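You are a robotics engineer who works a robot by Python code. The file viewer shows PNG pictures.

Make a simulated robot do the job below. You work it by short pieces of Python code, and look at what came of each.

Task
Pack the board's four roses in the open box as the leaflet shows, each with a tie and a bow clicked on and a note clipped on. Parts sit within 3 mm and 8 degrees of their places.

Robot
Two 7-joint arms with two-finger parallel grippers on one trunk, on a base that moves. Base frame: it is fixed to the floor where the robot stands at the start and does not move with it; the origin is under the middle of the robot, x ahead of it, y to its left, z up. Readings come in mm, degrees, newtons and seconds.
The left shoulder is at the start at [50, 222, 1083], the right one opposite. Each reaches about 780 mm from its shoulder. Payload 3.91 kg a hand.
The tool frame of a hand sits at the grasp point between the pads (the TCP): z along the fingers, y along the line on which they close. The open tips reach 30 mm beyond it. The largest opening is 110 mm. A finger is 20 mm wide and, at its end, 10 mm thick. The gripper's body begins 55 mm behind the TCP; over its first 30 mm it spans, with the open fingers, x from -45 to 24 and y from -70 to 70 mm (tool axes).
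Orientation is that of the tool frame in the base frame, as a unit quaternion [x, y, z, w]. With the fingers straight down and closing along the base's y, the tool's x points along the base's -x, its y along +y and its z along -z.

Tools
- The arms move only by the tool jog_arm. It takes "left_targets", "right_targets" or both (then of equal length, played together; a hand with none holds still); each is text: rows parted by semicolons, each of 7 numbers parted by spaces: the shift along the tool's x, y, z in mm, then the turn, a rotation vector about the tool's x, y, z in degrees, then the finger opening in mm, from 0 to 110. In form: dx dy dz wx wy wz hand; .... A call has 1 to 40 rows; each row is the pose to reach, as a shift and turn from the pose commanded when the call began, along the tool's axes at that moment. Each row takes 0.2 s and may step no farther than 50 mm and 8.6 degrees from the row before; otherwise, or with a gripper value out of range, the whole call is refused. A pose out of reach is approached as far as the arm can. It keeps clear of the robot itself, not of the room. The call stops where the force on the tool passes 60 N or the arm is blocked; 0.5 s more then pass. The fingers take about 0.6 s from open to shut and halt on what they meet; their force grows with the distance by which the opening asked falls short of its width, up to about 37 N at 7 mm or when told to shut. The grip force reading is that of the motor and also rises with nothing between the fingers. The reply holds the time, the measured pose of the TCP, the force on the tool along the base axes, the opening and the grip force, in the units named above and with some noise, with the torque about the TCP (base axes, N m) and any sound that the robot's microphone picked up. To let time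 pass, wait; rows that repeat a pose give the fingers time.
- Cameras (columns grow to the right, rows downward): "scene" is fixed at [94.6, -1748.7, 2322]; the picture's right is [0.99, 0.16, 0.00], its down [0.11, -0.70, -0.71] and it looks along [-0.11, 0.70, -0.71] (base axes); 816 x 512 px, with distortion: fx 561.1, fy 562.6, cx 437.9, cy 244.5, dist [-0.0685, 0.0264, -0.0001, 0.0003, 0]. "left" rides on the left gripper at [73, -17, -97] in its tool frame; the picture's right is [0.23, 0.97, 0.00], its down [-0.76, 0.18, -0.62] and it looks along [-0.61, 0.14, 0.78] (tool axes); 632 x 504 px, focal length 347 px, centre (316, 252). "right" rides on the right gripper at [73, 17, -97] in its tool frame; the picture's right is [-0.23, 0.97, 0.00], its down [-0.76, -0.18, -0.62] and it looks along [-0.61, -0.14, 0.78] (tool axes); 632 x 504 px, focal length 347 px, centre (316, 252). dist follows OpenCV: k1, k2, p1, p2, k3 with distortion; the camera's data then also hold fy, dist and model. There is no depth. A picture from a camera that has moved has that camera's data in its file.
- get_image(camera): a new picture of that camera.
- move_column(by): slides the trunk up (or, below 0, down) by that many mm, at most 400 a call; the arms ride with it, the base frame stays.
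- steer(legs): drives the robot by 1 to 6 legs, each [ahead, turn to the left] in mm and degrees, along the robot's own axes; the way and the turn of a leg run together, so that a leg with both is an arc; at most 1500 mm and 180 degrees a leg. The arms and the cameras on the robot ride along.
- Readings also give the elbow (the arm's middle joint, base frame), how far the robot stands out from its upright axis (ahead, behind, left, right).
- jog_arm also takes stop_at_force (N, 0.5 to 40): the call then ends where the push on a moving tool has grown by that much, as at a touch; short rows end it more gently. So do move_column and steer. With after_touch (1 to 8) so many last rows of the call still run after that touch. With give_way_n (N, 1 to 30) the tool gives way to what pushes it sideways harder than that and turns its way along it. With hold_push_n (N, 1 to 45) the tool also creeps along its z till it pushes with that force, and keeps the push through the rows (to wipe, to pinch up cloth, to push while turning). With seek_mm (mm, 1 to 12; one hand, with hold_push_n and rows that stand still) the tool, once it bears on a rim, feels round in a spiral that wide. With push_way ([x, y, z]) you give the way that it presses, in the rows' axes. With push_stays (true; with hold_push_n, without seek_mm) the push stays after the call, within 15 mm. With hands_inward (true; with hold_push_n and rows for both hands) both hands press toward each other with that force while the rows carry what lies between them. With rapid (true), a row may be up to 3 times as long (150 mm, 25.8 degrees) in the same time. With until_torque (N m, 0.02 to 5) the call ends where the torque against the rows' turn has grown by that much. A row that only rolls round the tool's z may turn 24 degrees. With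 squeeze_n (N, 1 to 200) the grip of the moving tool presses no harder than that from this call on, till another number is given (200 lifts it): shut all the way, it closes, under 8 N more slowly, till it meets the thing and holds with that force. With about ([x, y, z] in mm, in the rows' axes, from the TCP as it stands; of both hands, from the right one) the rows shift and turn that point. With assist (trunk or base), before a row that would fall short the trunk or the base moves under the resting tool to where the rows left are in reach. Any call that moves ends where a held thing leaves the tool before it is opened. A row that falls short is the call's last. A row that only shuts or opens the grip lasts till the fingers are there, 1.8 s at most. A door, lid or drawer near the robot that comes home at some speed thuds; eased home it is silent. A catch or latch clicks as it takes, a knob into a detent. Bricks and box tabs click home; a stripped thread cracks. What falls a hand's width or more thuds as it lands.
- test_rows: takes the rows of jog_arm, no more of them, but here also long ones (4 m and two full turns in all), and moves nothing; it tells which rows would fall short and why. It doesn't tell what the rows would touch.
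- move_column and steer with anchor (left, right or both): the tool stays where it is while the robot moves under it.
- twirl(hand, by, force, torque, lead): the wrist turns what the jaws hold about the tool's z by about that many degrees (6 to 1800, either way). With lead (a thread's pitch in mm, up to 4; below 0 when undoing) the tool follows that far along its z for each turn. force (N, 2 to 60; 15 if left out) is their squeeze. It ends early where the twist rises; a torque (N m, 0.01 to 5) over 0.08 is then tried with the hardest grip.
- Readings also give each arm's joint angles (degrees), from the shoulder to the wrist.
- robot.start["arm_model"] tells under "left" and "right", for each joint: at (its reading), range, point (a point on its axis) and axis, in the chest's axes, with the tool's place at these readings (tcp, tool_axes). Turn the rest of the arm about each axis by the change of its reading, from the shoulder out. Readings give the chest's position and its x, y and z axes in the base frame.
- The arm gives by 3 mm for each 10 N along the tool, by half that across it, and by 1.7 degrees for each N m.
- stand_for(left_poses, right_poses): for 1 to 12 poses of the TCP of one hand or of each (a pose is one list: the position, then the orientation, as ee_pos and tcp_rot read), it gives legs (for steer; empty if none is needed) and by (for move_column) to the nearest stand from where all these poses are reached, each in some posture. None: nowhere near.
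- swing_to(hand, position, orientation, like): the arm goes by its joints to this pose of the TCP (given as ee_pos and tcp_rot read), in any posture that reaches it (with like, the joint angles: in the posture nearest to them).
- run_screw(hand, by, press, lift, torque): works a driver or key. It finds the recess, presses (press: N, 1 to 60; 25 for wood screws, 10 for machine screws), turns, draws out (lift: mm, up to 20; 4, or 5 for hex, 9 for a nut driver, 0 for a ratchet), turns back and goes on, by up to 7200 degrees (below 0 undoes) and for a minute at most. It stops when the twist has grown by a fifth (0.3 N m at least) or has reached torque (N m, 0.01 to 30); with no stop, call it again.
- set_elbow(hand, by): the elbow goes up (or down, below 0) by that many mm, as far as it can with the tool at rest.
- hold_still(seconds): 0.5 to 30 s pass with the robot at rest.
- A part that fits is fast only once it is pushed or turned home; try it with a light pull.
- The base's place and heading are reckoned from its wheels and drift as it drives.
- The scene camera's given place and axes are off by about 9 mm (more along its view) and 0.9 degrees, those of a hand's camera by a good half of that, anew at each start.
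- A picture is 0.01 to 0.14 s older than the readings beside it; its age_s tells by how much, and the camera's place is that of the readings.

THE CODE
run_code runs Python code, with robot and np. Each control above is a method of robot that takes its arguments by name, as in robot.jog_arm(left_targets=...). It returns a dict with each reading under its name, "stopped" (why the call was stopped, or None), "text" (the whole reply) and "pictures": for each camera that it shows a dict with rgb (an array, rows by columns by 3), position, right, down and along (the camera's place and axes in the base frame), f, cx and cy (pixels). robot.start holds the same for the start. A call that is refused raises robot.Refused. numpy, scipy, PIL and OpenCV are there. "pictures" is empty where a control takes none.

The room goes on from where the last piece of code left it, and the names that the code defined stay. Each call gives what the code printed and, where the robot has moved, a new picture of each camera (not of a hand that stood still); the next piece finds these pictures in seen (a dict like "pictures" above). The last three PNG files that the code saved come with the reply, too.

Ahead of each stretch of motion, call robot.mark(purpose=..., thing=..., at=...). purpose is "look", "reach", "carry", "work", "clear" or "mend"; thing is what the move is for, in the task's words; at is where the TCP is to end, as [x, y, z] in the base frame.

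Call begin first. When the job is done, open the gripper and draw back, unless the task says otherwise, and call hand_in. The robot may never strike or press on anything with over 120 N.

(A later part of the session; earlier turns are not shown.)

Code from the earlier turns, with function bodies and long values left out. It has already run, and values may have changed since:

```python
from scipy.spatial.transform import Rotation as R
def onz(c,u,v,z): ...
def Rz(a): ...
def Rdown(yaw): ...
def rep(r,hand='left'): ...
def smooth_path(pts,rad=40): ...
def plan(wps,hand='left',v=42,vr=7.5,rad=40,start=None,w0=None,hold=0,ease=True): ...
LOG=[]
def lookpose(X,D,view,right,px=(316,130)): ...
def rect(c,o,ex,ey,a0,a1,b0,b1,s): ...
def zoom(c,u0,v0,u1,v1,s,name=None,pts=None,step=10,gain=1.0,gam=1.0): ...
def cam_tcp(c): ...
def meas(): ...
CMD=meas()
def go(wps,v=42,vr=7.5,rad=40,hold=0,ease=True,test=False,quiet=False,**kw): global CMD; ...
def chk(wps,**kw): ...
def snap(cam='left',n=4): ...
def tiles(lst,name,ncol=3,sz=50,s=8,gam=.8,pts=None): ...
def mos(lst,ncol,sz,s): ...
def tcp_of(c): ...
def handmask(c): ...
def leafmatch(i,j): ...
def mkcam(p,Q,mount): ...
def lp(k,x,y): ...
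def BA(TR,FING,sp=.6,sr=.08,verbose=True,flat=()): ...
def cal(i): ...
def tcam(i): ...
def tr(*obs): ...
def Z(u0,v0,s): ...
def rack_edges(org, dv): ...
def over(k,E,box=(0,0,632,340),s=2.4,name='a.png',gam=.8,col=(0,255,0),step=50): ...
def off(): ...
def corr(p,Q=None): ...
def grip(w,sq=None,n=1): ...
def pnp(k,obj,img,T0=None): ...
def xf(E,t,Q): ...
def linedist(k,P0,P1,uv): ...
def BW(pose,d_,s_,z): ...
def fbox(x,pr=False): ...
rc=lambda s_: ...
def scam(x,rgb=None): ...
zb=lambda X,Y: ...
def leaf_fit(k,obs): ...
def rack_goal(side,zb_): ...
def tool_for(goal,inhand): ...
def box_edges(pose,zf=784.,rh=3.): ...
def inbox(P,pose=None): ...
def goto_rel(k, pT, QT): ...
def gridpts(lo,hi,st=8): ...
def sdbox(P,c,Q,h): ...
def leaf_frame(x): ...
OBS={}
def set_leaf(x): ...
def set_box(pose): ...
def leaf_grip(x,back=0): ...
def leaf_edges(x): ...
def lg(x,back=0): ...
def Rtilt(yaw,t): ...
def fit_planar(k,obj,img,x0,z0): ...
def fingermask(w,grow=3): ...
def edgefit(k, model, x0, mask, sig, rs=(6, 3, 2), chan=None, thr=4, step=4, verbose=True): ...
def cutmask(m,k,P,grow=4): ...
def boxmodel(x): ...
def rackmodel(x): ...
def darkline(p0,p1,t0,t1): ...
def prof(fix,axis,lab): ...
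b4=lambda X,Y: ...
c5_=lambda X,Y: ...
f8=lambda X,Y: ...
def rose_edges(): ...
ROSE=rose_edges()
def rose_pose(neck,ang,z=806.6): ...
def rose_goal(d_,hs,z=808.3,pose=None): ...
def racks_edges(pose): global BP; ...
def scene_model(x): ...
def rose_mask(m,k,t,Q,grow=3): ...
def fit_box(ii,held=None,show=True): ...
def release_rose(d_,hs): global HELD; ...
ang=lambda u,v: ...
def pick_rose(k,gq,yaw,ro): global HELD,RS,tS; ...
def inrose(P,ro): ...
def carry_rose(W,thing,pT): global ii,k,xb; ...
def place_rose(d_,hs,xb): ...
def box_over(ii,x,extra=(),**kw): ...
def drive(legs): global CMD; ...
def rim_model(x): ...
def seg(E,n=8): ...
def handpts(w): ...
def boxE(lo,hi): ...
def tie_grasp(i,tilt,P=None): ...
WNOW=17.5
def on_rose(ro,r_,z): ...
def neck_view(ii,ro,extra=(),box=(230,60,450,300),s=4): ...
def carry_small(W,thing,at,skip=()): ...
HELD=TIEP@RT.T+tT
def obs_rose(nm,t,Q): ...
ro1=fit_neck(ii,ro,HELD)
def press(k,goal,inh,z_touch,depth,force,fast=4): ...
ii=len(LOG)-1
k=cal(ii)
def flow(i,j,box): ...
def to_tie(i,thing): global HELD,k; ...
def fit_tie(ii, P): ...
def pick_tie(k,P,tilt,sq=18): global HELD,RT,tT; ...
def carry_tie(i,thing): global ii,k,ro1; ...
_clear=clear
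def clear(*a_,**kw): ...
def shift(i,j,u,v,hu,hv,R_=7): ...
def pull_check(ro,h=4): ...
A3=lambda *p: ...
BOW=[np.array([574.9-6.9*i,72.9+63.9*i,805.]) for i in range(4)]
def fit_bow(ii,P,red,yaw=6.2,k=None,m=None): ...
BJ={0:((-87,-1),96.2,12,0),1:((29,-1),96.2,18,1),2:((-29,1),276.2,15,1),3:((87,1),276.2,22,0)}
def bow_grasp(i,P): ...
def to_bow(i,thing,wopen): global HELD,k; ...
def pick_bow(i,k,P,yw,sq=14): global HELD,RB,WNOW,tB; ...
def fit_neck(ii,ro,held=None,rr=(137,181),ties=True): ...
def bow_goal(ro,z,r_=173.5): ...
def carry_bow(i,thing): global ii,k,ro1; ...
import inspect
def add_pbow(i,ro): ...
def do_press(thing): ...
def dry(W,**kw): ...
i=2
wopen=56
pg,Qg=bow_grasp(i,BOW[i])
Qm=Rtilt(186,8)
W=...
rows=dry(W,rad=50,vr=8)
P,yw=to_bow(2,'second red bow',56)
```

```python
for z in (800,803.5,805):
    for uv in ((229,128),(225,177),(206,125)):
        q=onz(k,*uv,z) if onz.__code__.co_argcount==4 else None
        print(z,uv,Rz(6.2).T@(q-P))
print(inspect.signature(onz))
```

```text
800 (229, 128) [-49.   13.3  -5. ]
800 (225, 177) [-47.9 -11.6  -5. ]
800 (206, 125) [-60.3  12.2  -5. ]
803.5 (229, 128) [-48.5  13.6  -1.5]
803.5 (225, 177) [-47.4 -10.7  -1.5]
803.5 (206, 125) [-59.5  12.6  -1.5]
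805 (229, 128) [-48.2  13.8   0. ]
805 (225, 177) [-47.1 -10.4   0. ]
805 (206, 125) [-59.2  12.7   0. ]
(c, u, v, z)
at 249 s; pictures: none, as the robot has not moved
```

```python
pick_bow(2,k,P,yw)
print(tB,WNOW)
i=2
ro=rose_goal(*BJ[i][0],810.3);pT,QT=tool_for(bow_goal(ro,844),(tB,RB))
print('total rot',np.degrees(R.from_matrix(CMD[1].T@QT).magnitude()))
W=[(CMD[0]+[0,0,42],None,None),(CMD[0]+[40,-35,75],None,None),([660,-110,915],Rtilt(186,8),None),(pT+[0,20,48],QT,None),(pT,QT,None)]
rows=dry(W,rad=50);print(rows[-4:])
```

```text
cmd [559.7 196.9 834.4] meas-cmd [ 2.9 -1.9 -0.6] [0.21, 0.34, -0.27]
snap 76
edgefit [0.13, -1.21, -0.12] n {0: 20, 1: 11, 2: 14, 3: 9, 4: 20, 5: 11, 6: 14, 7: 10} med px 0.58
t 252.0 stop None | p [561.6 194.3 834.2] yaw -83.9 z [-0.026, 0.258, -0.966] | F [-0.5, -0.7, -0.6] T [0.0, 0.0, 0.0] w 49.2 g 10.9 | q [59.6, 123.9, -91.0, 125.9, -104.8, 68.3, 132.5] elb [346.6, 252.9, 1164.7] base [187.2, -208.3, -28.5]
    left joints allow a turn about the tool's z of: [310.0, -40.0] / stops so far: 1
in hand [-1.2 -0.5 29.6]
[-1.2  0.  29.6] 49.2
total rot 178.05939313722402
30 rows; last -664.14 2.26 -215.82 -45.85 -0.64 172.06 0.00
every row is in reach
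['-606.78 9.39 -249.76 -43.77 -1.16 166.54 0.00', '-637.53 4.66 -246.62 -45.85 -0.64 172.06 0.00', '-657.93 2.76 -223.95 -45.85 -0.64 172.06 0.00', '-664.14 2.26 -215.82 -45.85 -0.64 172.06 0.00']
at 252 s; pictures: scene, left
```

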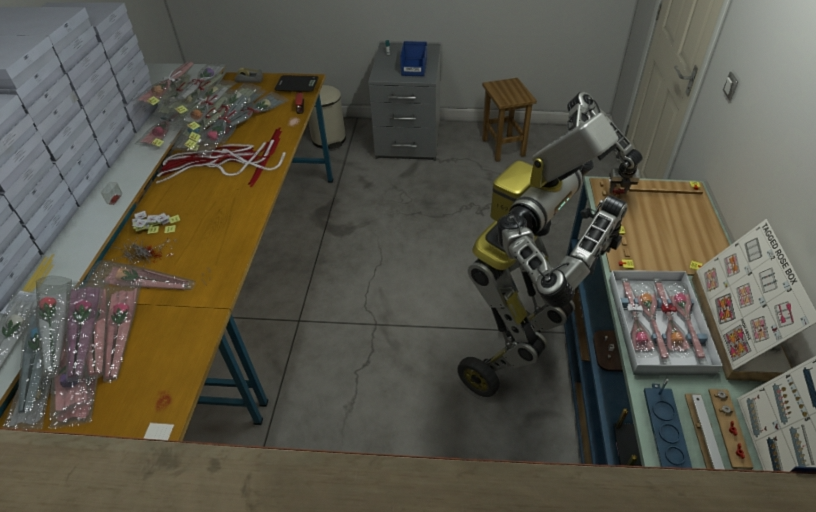

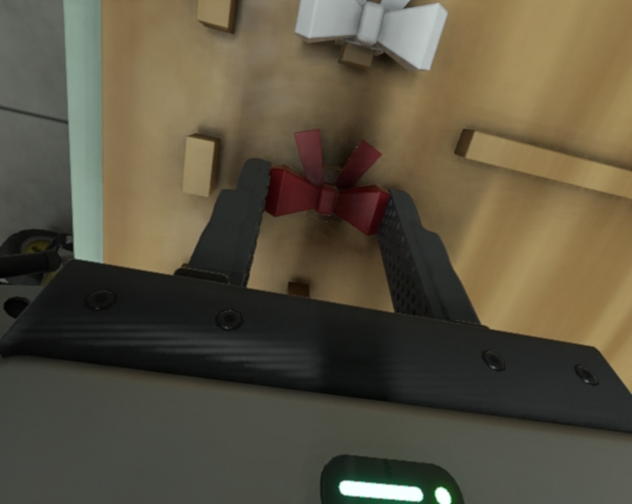

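```python
carry_bow(2,'red bow onto the second orange rose')
```

```text
clearance {'load-placed4_4': (10.8, 1.0), 'load-placed4_5': (11.4, 1.0), 'load-placed2_0': (12.5, 1.0), 'load-placed3_0': (12.5, 1.0), 'load-ptie2': (13.7, 0.99), 'load-placed3_1': (14.8, 1.0), 'load-
t 258.9 stop None | p [ 637.8 -499.   871.9] yaw 97.9 z [0.035, -0.259, -0.965] | F [0.4, -0.3, 0.6] T [0.0, -0.04, 0.0] w 49.2 g 11.0 | q [76.1, 5.5, -74.3, 67.1, -109.6, 82.3, 4.8] elb [595.9, -162.2, 1025.0] base [187.2, -208.3, -28.5]
    left joints allow a turn about the tool's z of: [170.0, -190.0] / stops so far: 1
    cmd [ 638.4 -495.9  872.9] meas-cmd [ 0.2 -2.6 -0.6] [-0.21, 0.12, -0.24]
snap 77
edgefit: too few
at 259 s; pictures: scene, left, a.png
```

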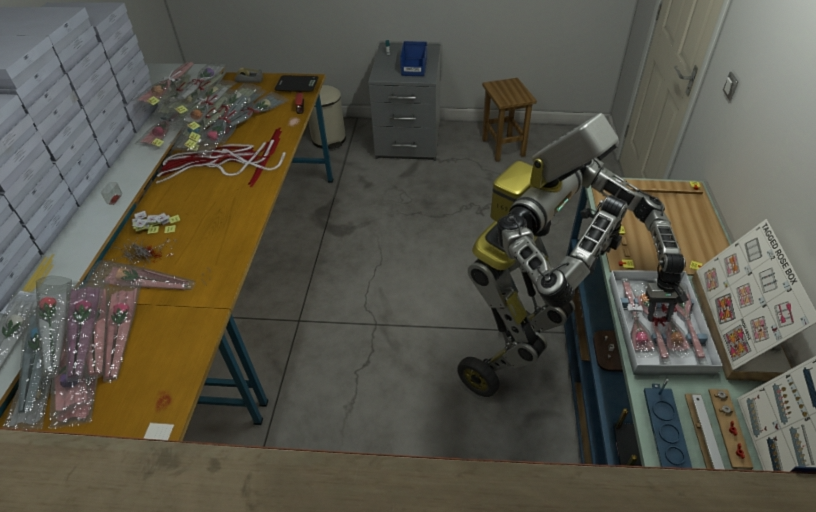

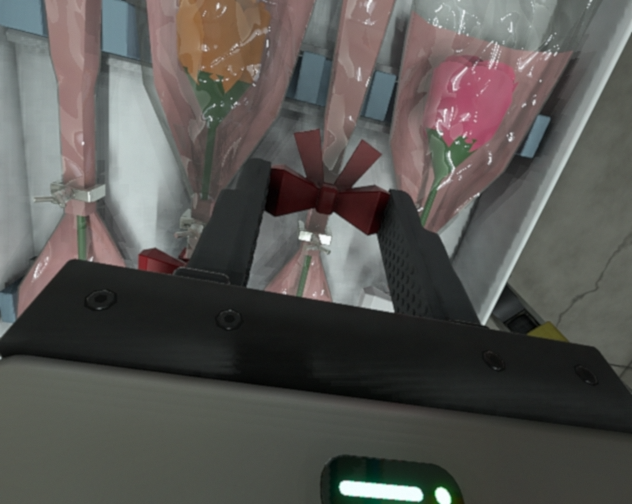

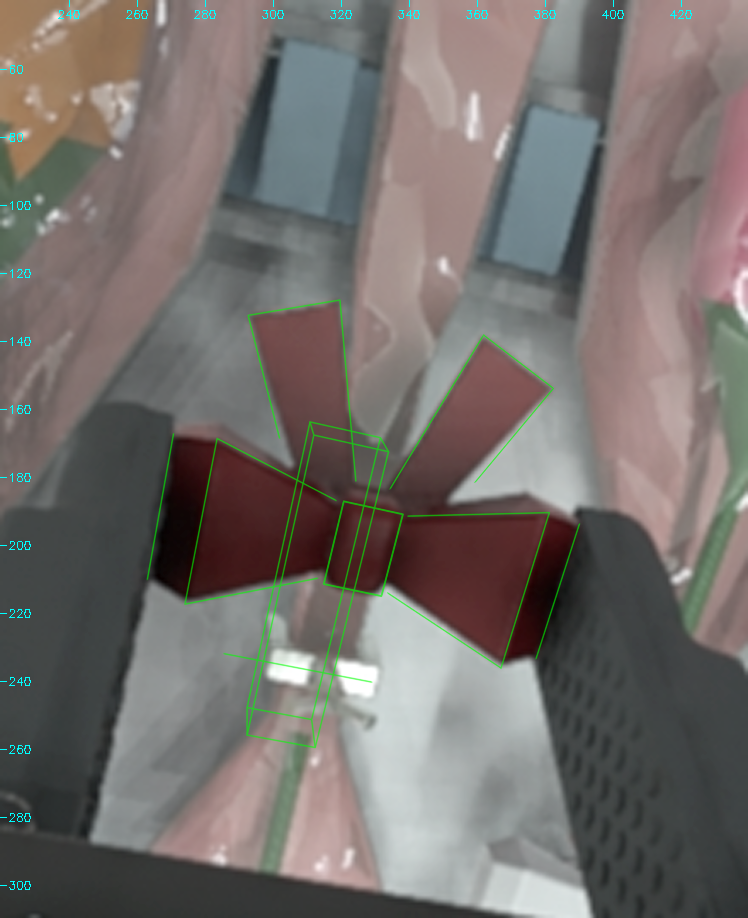

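```python
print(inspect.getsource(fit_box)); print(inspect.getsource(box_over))
x=fit_box(ii);print(x)
box_over(ii,x)
_=zoom(k['rgb'],(270,190,370,300),8) if False else None
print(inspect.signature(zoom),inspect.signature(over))
```

```text
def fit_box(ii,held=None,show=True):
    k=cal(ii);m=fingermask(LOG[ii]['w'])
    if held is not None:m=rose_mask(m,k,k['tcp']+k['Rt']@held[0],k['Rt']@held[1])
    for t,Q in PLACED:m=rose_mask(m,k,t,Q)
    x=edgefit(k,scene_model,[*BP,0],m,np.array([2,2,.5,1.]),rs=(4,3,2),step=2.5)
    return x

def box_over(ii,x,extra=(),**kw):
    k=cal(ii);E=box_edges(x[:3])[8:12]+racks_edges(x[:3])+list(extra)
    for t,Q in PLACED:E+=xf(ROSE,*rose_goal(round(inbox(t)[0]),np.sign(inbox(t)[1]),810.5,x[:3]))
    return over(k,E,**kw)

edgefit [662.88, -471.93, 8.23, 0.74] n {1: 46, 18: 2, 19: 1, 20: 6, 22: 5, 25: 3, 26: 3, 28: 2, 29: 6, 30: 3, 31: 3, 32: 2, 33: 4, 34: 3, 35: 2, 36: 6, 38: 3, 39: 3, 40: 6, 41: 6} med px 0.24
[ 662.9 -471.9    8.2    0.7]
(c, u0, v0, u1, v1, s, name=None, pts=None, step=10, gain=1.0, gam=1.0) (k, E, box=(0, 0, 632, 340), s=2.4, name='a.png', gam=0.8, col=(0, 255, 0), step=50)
at 259 s; pictures: a.png
```

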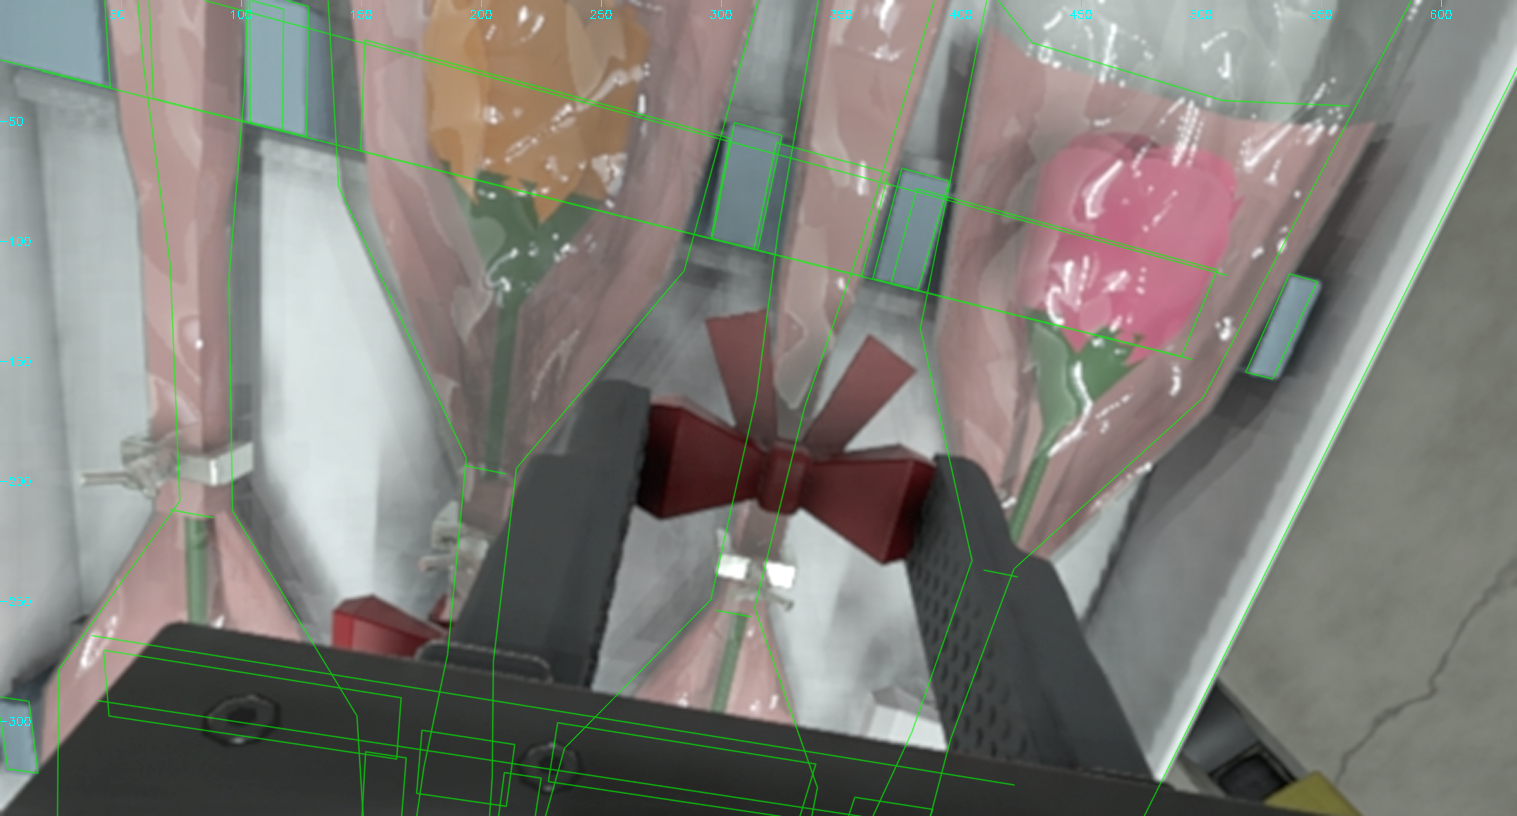

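```python
ro=rose_goal(-29,1,810.3,x[:3])
ro1=fit_neck(ii,ro,HELD)
print(inbox(ro1[0]+ro1[1][:,0]*173.5), ro1[0]-ro[0])
t,Q=ro1
E=xf(boxE((134,-5.65,-5.7),(183,5.65,5.7)),t,Q)+xf(ROSE,t,Q)
_=over(k,E,box=(270,20,400,300),s=4,step=20)
zoom(k,280,200,350,290,10,name='b.png')
```

```text
edgefit [-1.67, -0.04, 0.0, -0.29] n {2: 11, 3: 11} med px 0.12
[-32.  -30.2 810.3] [-1.5 -0.2  0. ]
at 259 s; pictures: a.png, b.png
```

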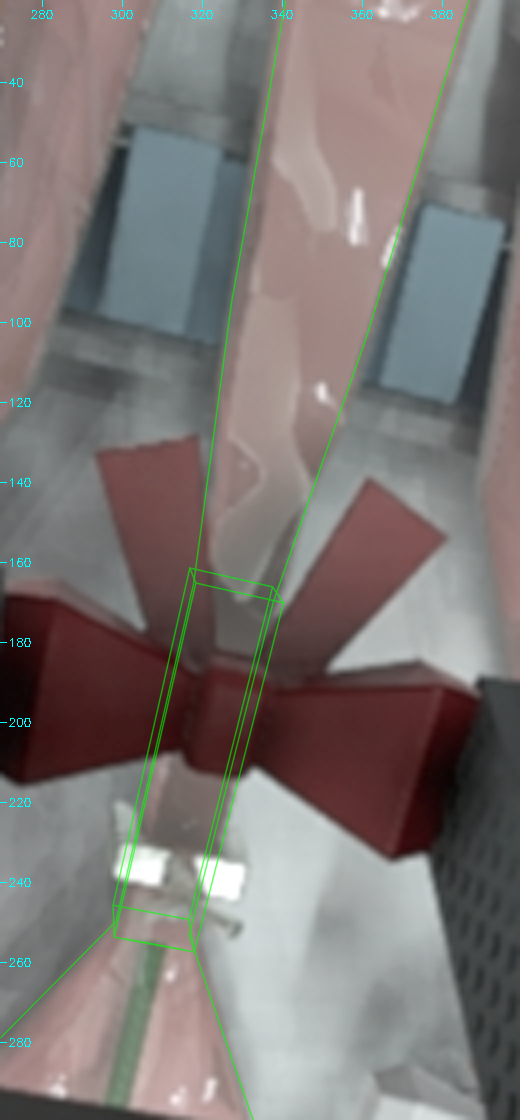

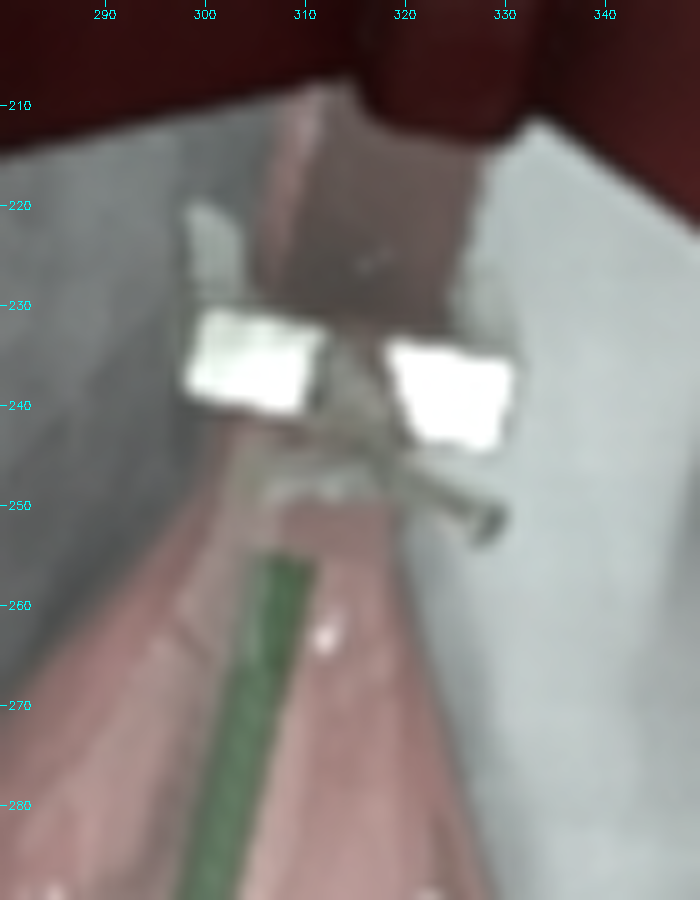

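```python
r=do_press('red bow onto the second orange rose')
```

```text
shift [ -2.9   0.5 -23.9]
t 261.0 stop None | p [ 634.8 -497.   850.1] yaw 97.9 z [0.034, -0.253, -0.967] | F [-0.7, 2.0, 5.6] T [0.0, -0.01, -0.04] w 49.2 g 11.0 | q [74.1, 5.4, -75.6, 66.8, -110.8, 80.4, 4.9] elb [597.2, -165.5, 1012.7] base [187.2, -208.2, -28.5]
    left joints allow a turn about the tool's z of: [180.0, -190.0] / heard: snap / stops so far: 1
    cmd [ 635.4 -495.4  847.8] meas-cmd [ 0.5 -0.7  1.9] [-0.18, 0.26, -0.4]
snap 78
part at [-31.5 -28.4 820.8]
    cmd [ 635.4 -495.4  852.8] meas-cmd [ 1.  -1.1 -0.2] [-0.05, 0.41, -0.27]
F [-0.9, 1.8, -0.7]
snap 79
   stem (np.int64(344), np.int64(116)) moved [0.1 0.1] if it stayed behind [-1.3 -0.5]
   next rose (np.int64(188), np.int64(214)) moved [ 1.5 -2.2] if it stayed behind [ 2.4 -2.7]
   next rose (np.int64(428), np.int64(260)) moved [-1.3 -2.6] if it stayed behind [-2.8 -3.4]
    cmd [ 635.4 -495.4  848.4] meas-cmd [ 0.5 -2.3  1.3] [-0.25, 0.25, -0.25]
at 263 s; pictures: scene, left
```

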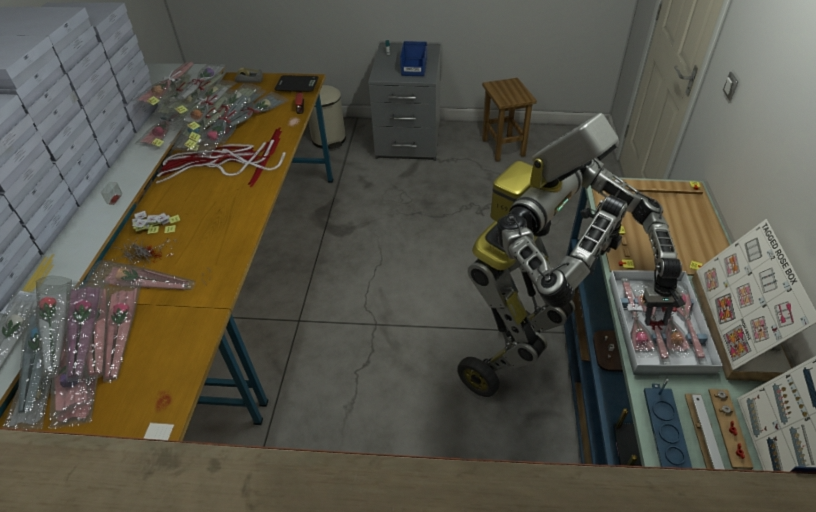

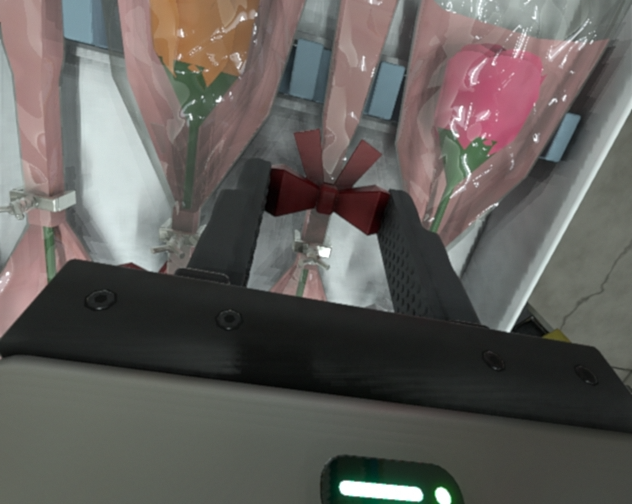

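```python
c=snap();j=len(LOG)-1;kj=cal(j)
x=fit_box(j)
ro=rose_goal(-29,1,810.3,x[:3])
ro2=fit_neck(j,ro,HELD)
print(ro2[0]-ro[0], inbox(ro2[0]+ro2[1][:,0]*173.5))
box_over(j,x)
```

```text
snap 80
edgefit [663.74, -471.42, 8.15, -0.41] n {1: 36, 26: 3, 29: 4, 30: 3, 31: 3, 32: 5, 33: 6, 34: 3, 35: 3, 36: 6, 37: 1, 38: 3, 39: 3, 40: 6} med px 0.18
edgefit [-2.03, 0.12, 0.03, -0.41] n {1: 1, 2: 11, 3: 10} med px 0.15
[-2.3 -0.3  0. ] [-31.4 -29.8 810.3]
at 263 s; pictures: a.png
```

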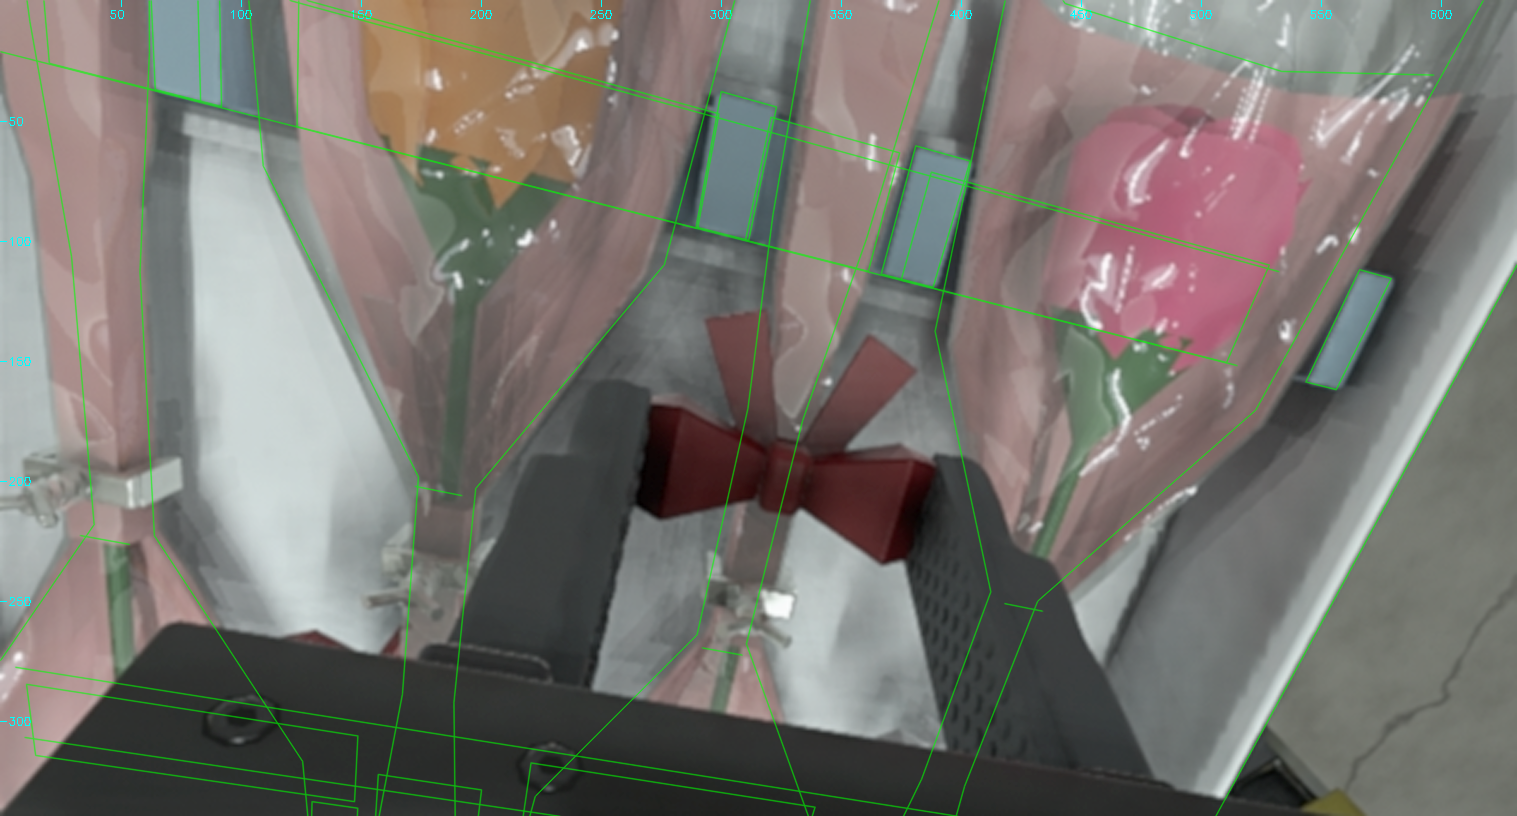

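```python
ed=Rz(8.2)[:,0];es=Rz(8.2)[:,1]
robot.mark(purpose='carry',thing='orange rose onto its row',at=(CMD[0]+ed*1.9).tolist())
r=go([(CMD[0]+ed*1.9+[0,0,.6],None,None)],v=1,ease=False,stop_at_force=4)
c=snap();j=len(LOG)-1;kj=cal(j)
x=fit_box(j)
ro=rose_goal(-29,1,810.3,x[:3])
ro2=fit_neck(j,ro,HELD)
print(ro2[0]-ro[0], inbox(ro2[0]+ro2[1][:,0]*173.5))
box_over(j,x)
```

```text
t 263.5 stop None | p [ 636.6 -498.7  850. ] yaw 98.0 z [0.033, -0.255, -0.966] | F [-2.5, 0.9, 3.5] T [-0.06, 0.05, -0.05] w 49.2 g 11.2 | q [74.2, 5.4, -75.5, 66.5, -110.5, 80.3, 4.5] elb [594.2, -164.6, 1017.1] base [187.2, -208.3, -28.5]
    left joints allow a turn about the tool's z of: [180.0, -190.0] / stops so far: 1
    cmd [ 637.3 -495.2  849. ] meas-cmd [-0.8 -2.3  0.9] [-0.25, 0.42, -0.45]
snap 81
edgefit [663.26, -471.19, 8.11, -0.08] n {1: 36, 26: 3, 28: 1, 29: 4, 30: 3, 31: 3, 32: 2, 33: 6, 34: 3, 35: 3, 36: 6, 38: 3, 39: 3, 40: 6} med px 0.18
edgefit [-1.34, 0.1, -0.06, -0.4] n {0: 1, 1: 1, 2: 11, 3: 10} med px 0.13
[-1.6 -0.2  0. ] [-31.2 -29.5 810.3]
at 264 s; pictures: scene, a.png
```

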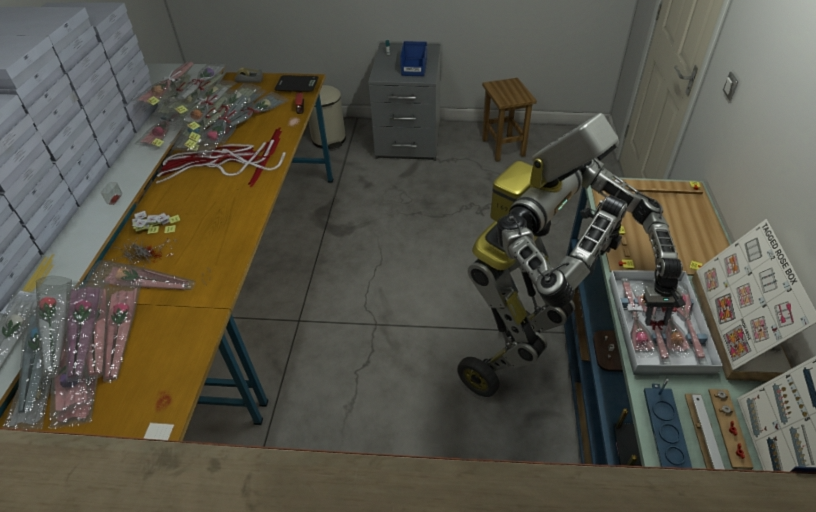

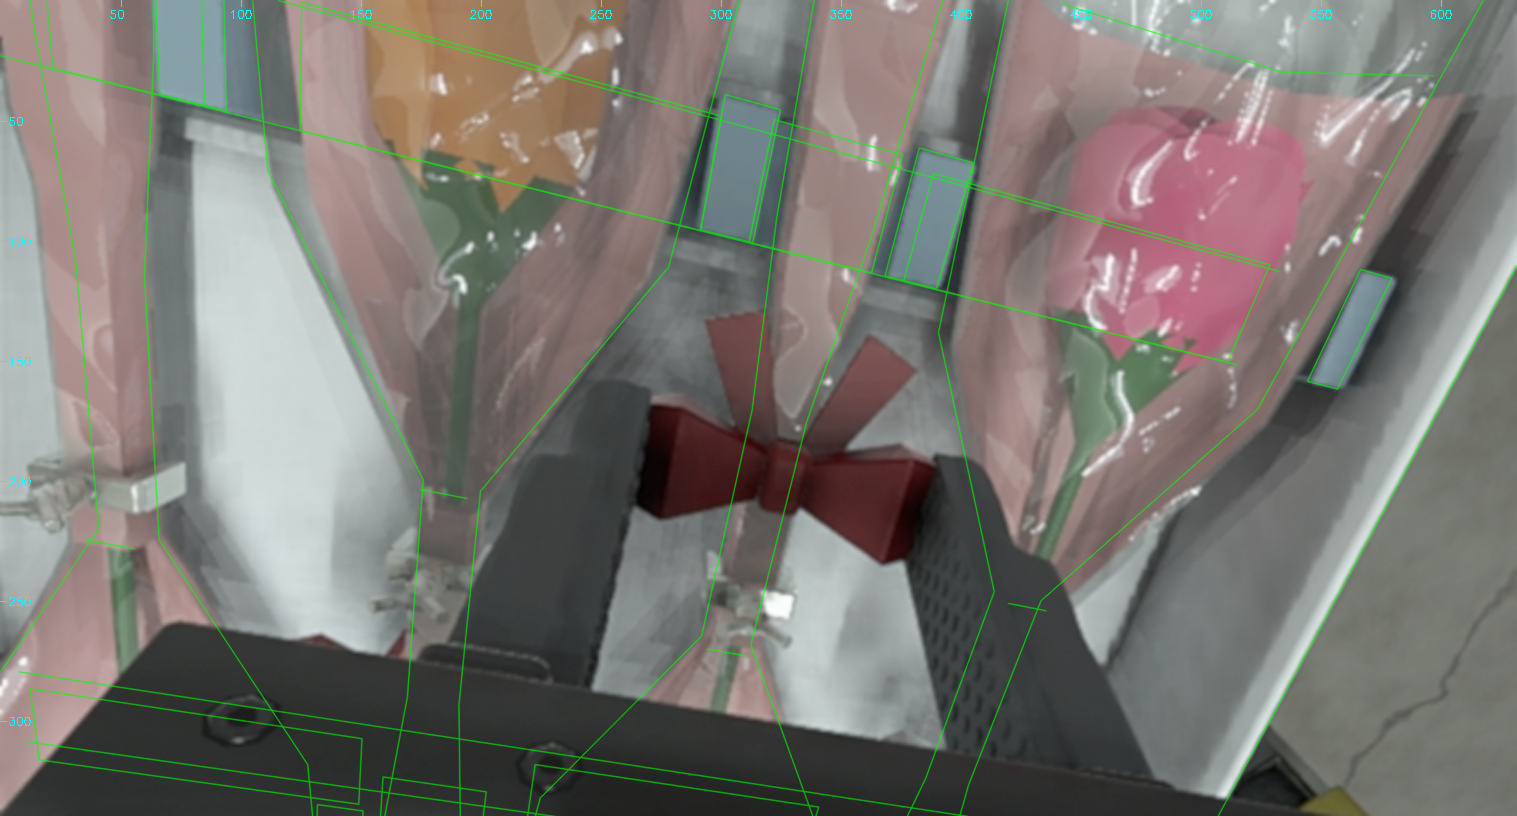

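```python
add_pbow(2,ro2)
i=3;pg,Qg=bow_grasp(i,BOW[i]);print('total rot',np.degrees(R.from_matrix(CMD[1].T@Qg).magnitude()))
P,yw=to_bow(3,'second white bow',56)
print(P,yw,P-BOW[3])
```

```text
total rot 177.8428386333497
t 264.5 stop None | p [ 637.3 -496.5  848. ] yaw 98.0 z [0.033, -0.255, -0.966] | F [0.3, 0.1, 0.5] T [0.01, 0.0, 0.0] w 57.5 g 0.1 | q [74.0, 5.5, -75.6, 66.5, -110.6, 80.1, 4.4] elb [594.4, -162.9, 1011.9] base [187.2, -208.3, -28.5]
    left joints allow a turn about the tool's z of: [180.0, -190.0] / stops so far: 1
clearance {'hand-pbow2': (1.6, 0.01), 'hand-placed2_1': (5.1, 0.01), 'hand-placed3_1': (5.4, 0.01), 'hand-placed2_2': (5.6, 0.01), 'hand-placed3_2': (6.0, 0.01), 'hand-placed2_3': (10.4, 0.01), 'hand-
t 270.5 stop None | p [559.1 255.7 868.6] yaw -83.9 z [-0.045, 0.373, -0.927] | F [0.1, 0.0, 0.5] T [-0.03, -0.03, 0.0] w 61.9 g 0.0 | q [58.7, 129.4, -87.6, 121.4, -104.8, 72.4, 123.6] elb [321.9, 246.7, 1185.4] base [187.2, -208.3, -28.5]
    left joints allow a turn about the tool's z of: [300.0, -50.0] / stops so far: 1
    cmd [555.2 256.9 868.2] meas-cmd [ 3.7 -0.4  0.3] [0.08, 0.29, -0.06]
snap 82
edgefit [0.95, 2.08, -0.04] n {0: 19, 1: 11, 2: 14, 3: 10, 4: 19, 5: 11, 6: 14, 7: 10} med px 0.54
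[555.2 267.9 805. ] 6.161628669266003 [1.  2.1 0. ]
at 270 s; pictures: scene, left, a.png
```

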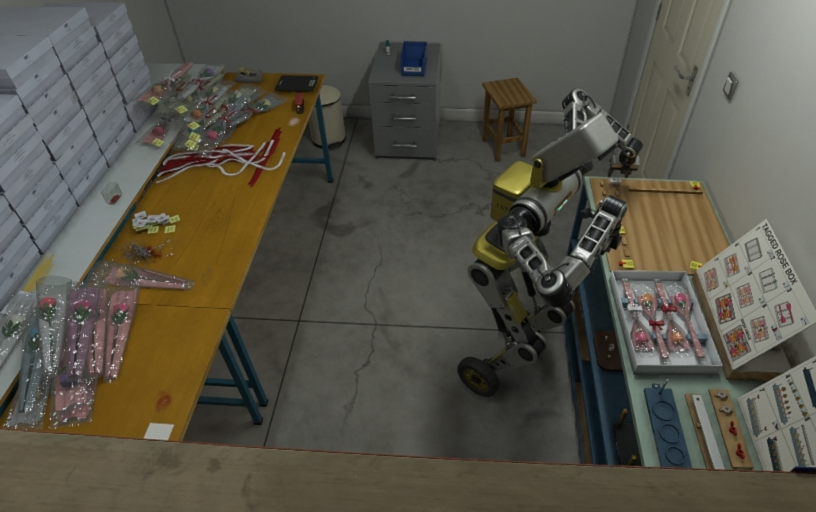

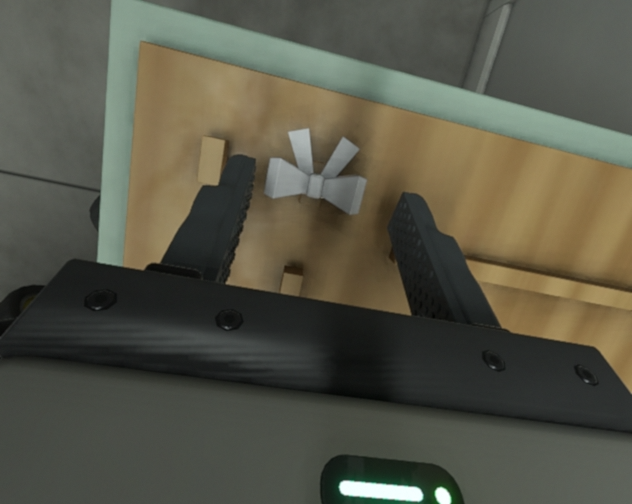

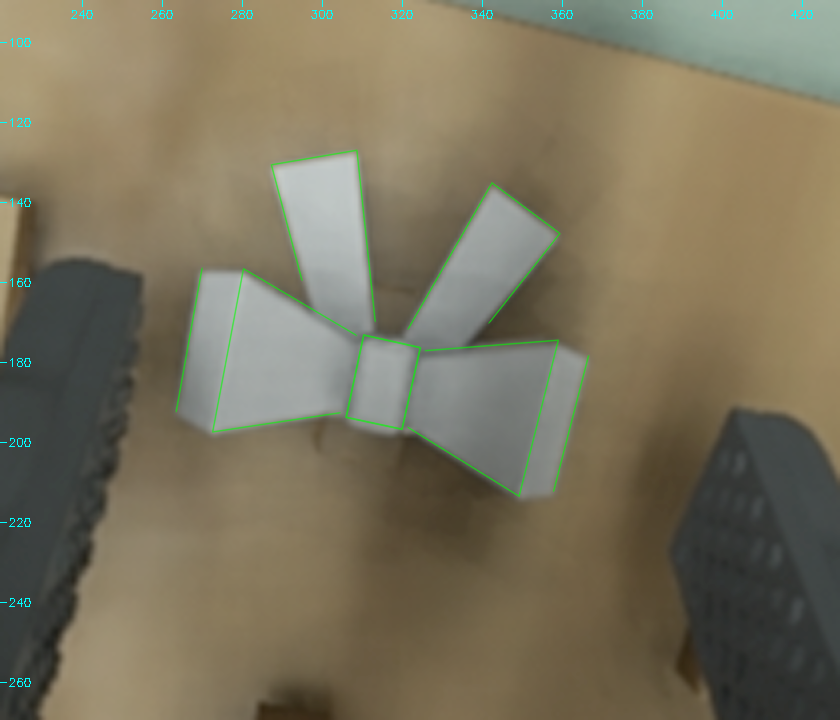

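```python
pick_bow(3,k,P,yw)
print(tB,WNOW)
i=3
ro=rose_goal(*BJ[i][0],810.3);pT,QT=tool_for(bow_goal(ro,844),(tB,RB))
print('total rot',np.degrees(R.from_matrix(CMD[1].T@QT).magnitude()))
W=[(CMD[0]+[0,0,42],None,None),(CMD[0]+[40,-35,75],None,None),([660,-110,915],Rtilt(186,8),None),(pT+[0,20,48],QT,None),(pT,QT,None)]
rows=dry(W,rad=50);print(rows[-4:])
OBS.pop('bow3',None);clear(W,skip=('table',),rad=50)
print(_clear(W,skip=('table',),rad=50))
```

```text
cmd [552.5 259.3 832. ] meas-cmd [ 2.6 -0.6 -0.1] [0.08, 0.37, -0.16]
snap 83
edgefit [-0.62, -0.23, -0.05] n {0: 12, 1: 11, 2: 14, 3: 10, 4: 19, 5: 11, 6: 14, 7: 10} med px 0.47
t 273.3 stop None | p [553.7 258.1 833. ] yaw -84.0 z [-0.042, 0.37, -0.928] | F [0.5, 1.2, -0.5] T [-0.01, 0.06, -0.01] w 49.4 g 11.0 | q [59.3, 126.2, -94.8, 120.0, -109.6, 67.3, 127.1] elb [332.6, 249.1, 1168.3] base [187.2, -208.3, -28.5]
    left joints allow a turn about the tool's z of: [310.0, -50.0] / stops so far: 1
in hand [-1.7  0.4 28.3]
[-1.7  0.  28.3] 49.4
total rot 178.03209871330196
30 rows; last -685.27 118.75 -315.94 -66.45 -0.41 165.16 0.00
every row is in reach
['-624.27 117.08 -342.90 -63.20 -1.50 160.11 0.00', '-654.84 120.18 -343.42 -66.45 -0.41 165.16 0.00', '-678.07 119.23 -323.31 -66.45 -0.41 165.16 0.00', '-685.27 118.75 -315.94 -66.45 -0.41 165.16 0.00']
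clearance {'load-placed1_4': (10.8, 1.0), 'hand-box far': (11.6, 1.0), 'load-placed1_5': (11.6, 1.0), 'load-placed3_0': (12.5, 1.0), 'load-ptie0': (13.7, 0.99), 'hand-placed3_2': (14.9, 1.0), 'load-pl
clearance {'load-placed1_4': (10.8, 1.0), 'hand-box far': (11.6, 1.0), 'load-placed1_5': (11.6, 1.0), 'load-placed3_0': (12.5, 1.0), 'load-ptie0': (13.7, 0.99), 'hand-placed3_2': (14.9, 1.0), 'load-placed3_1': (15.0, 1.0), 'hand-placed3_1': (16.2, 1.0), 'hand-placed3_3': (21.2, 1.0), 'load-placed3_2': (22.1, 1.0), 'hand-placed3_0': (22.2, 1.0), 'load-box far': (22.4, 1.0), 'hand-ptie0': (23.7, 1.0), 'hand-ptie1': (25.6, 1.0), 'load-rack-1': (29.6, 1.0), 'hand-placed1_4': (29.9, 1.0), 'load-placed3_3': (30.4, 1.0), 'hand-placed1_5': (31.0, 1.0), 'hand-placed3_4': (31.1, 1.0), 'load-ptie1': (31.6, 1.0), 'load-placed1_3': (33.5, 0.99)}
10.8
at 273 s; pictures: scene, left
```

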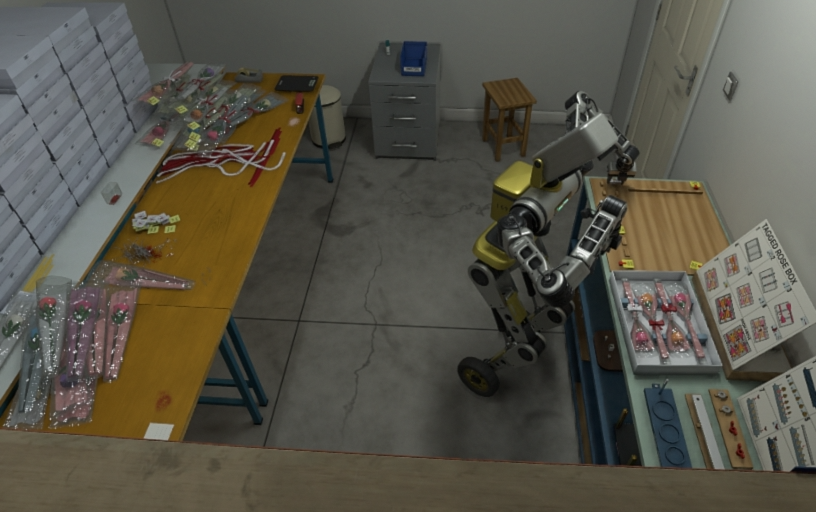

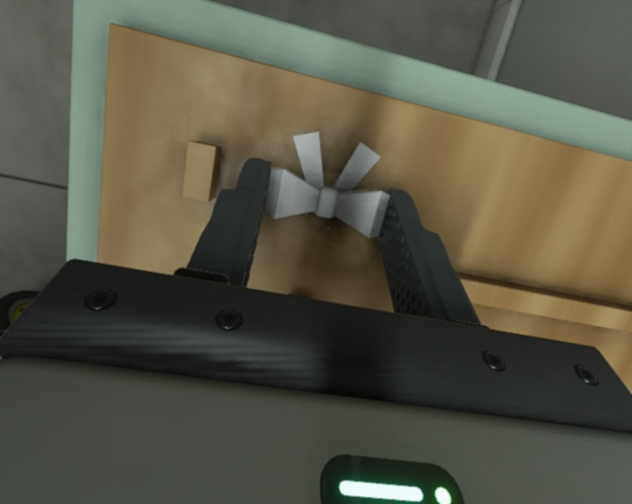

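```python
carry_bow(3,'white bow onto the far pink rose')
x=fit_box(ii)
ro=rose_goal(87,1,810.3,x[:3])
ro1=fit_neck(ii,ro,HELD)
print(inbox(ro1[0]+ro1[1][:,0]*173.5), ro1[0]-ro[0])
t,Q=ro1
E=xf(boxE((134,-5.65,-5.7),(183,5.65,5.7)),t,Q)+xf(ROSE,t,Q)+xf([(np.array([147,-12,7.5]),np.array([147,12,7.5]))],t,Q)
_=over(k,E,box=(250,60,410,300),s=4,step=20)
```

```text
clearance {'load-placed1_4': (10.8, 1.0), 'hand-box far': (11.6, 1.0), 'load-placed1_5': (11.6, 1.0), 'load-placed3_0': (12.5, 1.0), 'load-ptie0': (13.7, 0.99), 'hand-placed3_2': (14.9, 1.0), 'load-pl
t 279.8 stop None | p [ 753.8 -479.5  870.4] yaw 98.0 z [0.046, -0.375, -0.926] | F [-0.3, 0.4, 0.6] T [-0.01, 0.03, 0.02] w 49.4 g 11.3 | q [76.6, 7.0, -68.2, 46.3, -106.2, 73.8, -18.8] elb [602.9, -156.7, 1028.6] base [187.2, -208.3, -28.5]
    left joints allow a turn about the tool's z of: [150.0, -190.0] / stops so far: 1
    cmd [ 752.8 -476.8  870.9] meas-cmd [ 1.3 -1.5 -1.3] [-0.28, 0.3, -0.4]
snap 84
edgefit [2.21, -0.34, 0.06, -0.31] n {0: 1, 1: 1, 2: 6, 3: 6} med px 0.1
edgefit [663.95, -471.06, 8.13, 0.47] n {0: 25, 22: 11, 23: 12, 24: 1, 25: 6, 26: 3, 27: 3, 28: 6, 29: 2, 30: 1, 31: 2, 32: 6, 34: 1, 36: 6} med px 0.39
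edgefit [1.92, 0.16, 0.0, -0.18] n {2: 7, 3: 8} med px 0.16
[ 88.8 -29.7 810.3] [1.5 0.2 0. ]
at 280 s; pictures: scene, left, a.png
```

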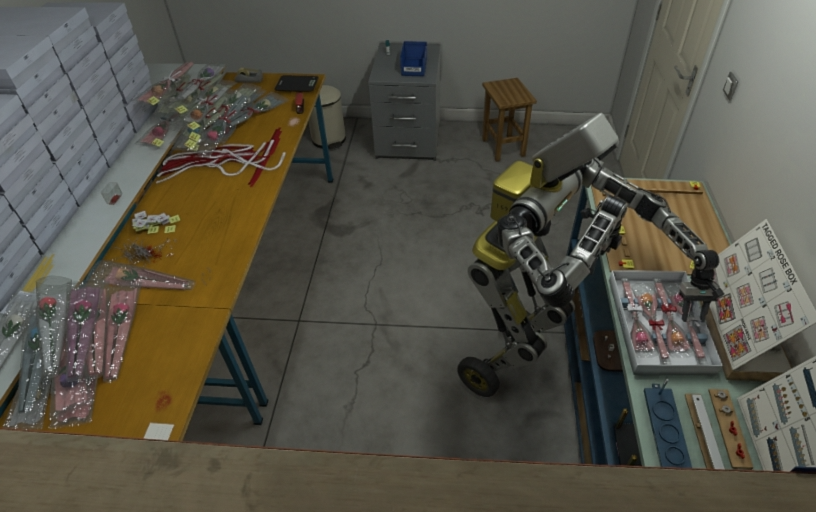

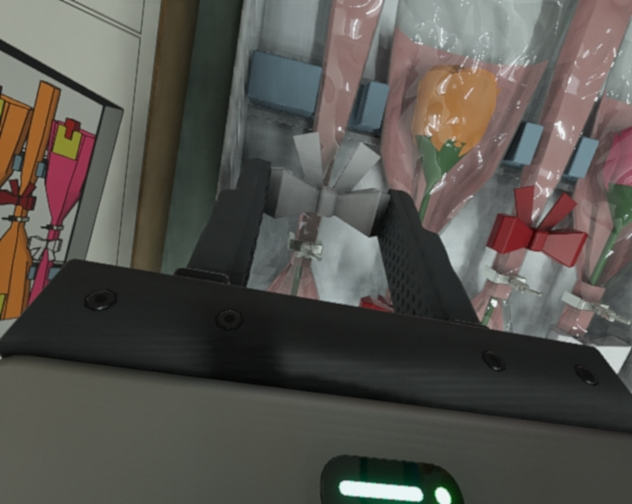

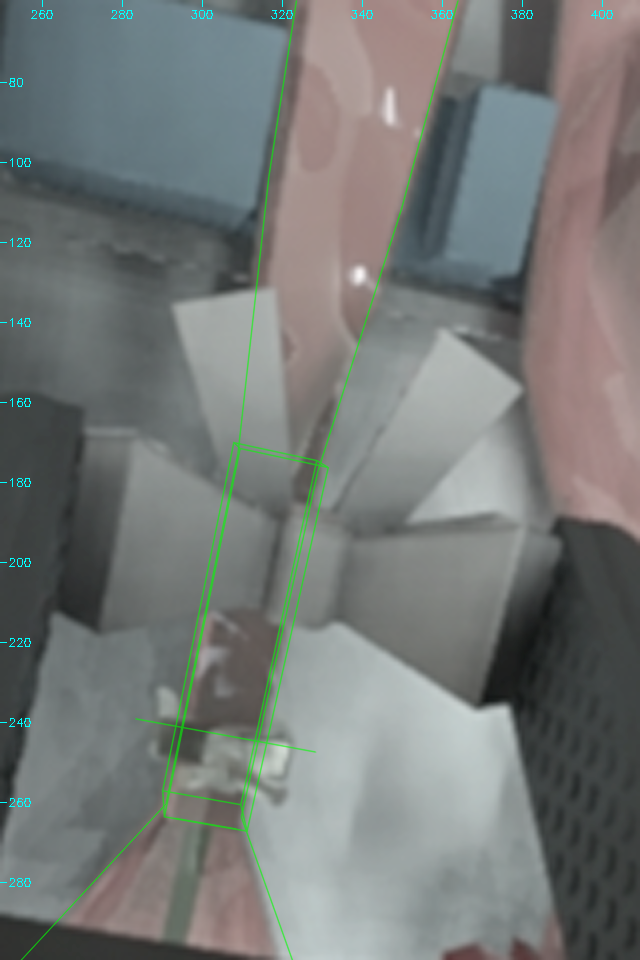

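```python
t,Q=ro1
def tieE(r0=147,z=7.5):
    return [(np.array([r0+a,-8,z]),np.array([r0+a,8,z])) for a in(-2.5,2.5)]+[(np.array([134,-8,5.7]),np.array([134,8,5.7]))]
_=over(k,xf(tieE(),t,Q),box=(275,215,335,285),s=12,step=10,name='a.png')
k80=cal(80);x80=fit_box(80);t2,Q2=rose_goal(88.5,1,810.3,x80[:3])
_=over(k80,xf(tieE(),t2,Q2),box=(0,175,90,245),s=10,step=10,name='b.png')
k72=cal(72);x72=fit_box(72);t2,Q2=rose_goal(88.5,1,810.3,x72[:3])
_=over(k72,xf(tieE(),t2,Q2),box=(170,75,250,145),s=10,step=10,name='c.png')
```

```text
edgefit [663.74, -471.42, 8.15, -0.41] n {1: 36, 26: 3, 29: 4, 30: 3, 31: 3, 32: 5, 33: 6, 34: 3, 35: 3, 36: 6, 37: 1, 38: 3, 39: 3, 40: 6} med px 0.18
edgefit [663.05, -470.35, 8.16, 0.02] n {0: 40, 1: 22, 3: 11, 4: 6, 11: 3, 13: 6, 15: 3, 17: 2, 18: 1, 19: 3, 30: 1, 34: 1, 36: 2} med px 0.19
at 280 s; pictures: a.png, b.png, c.png
```

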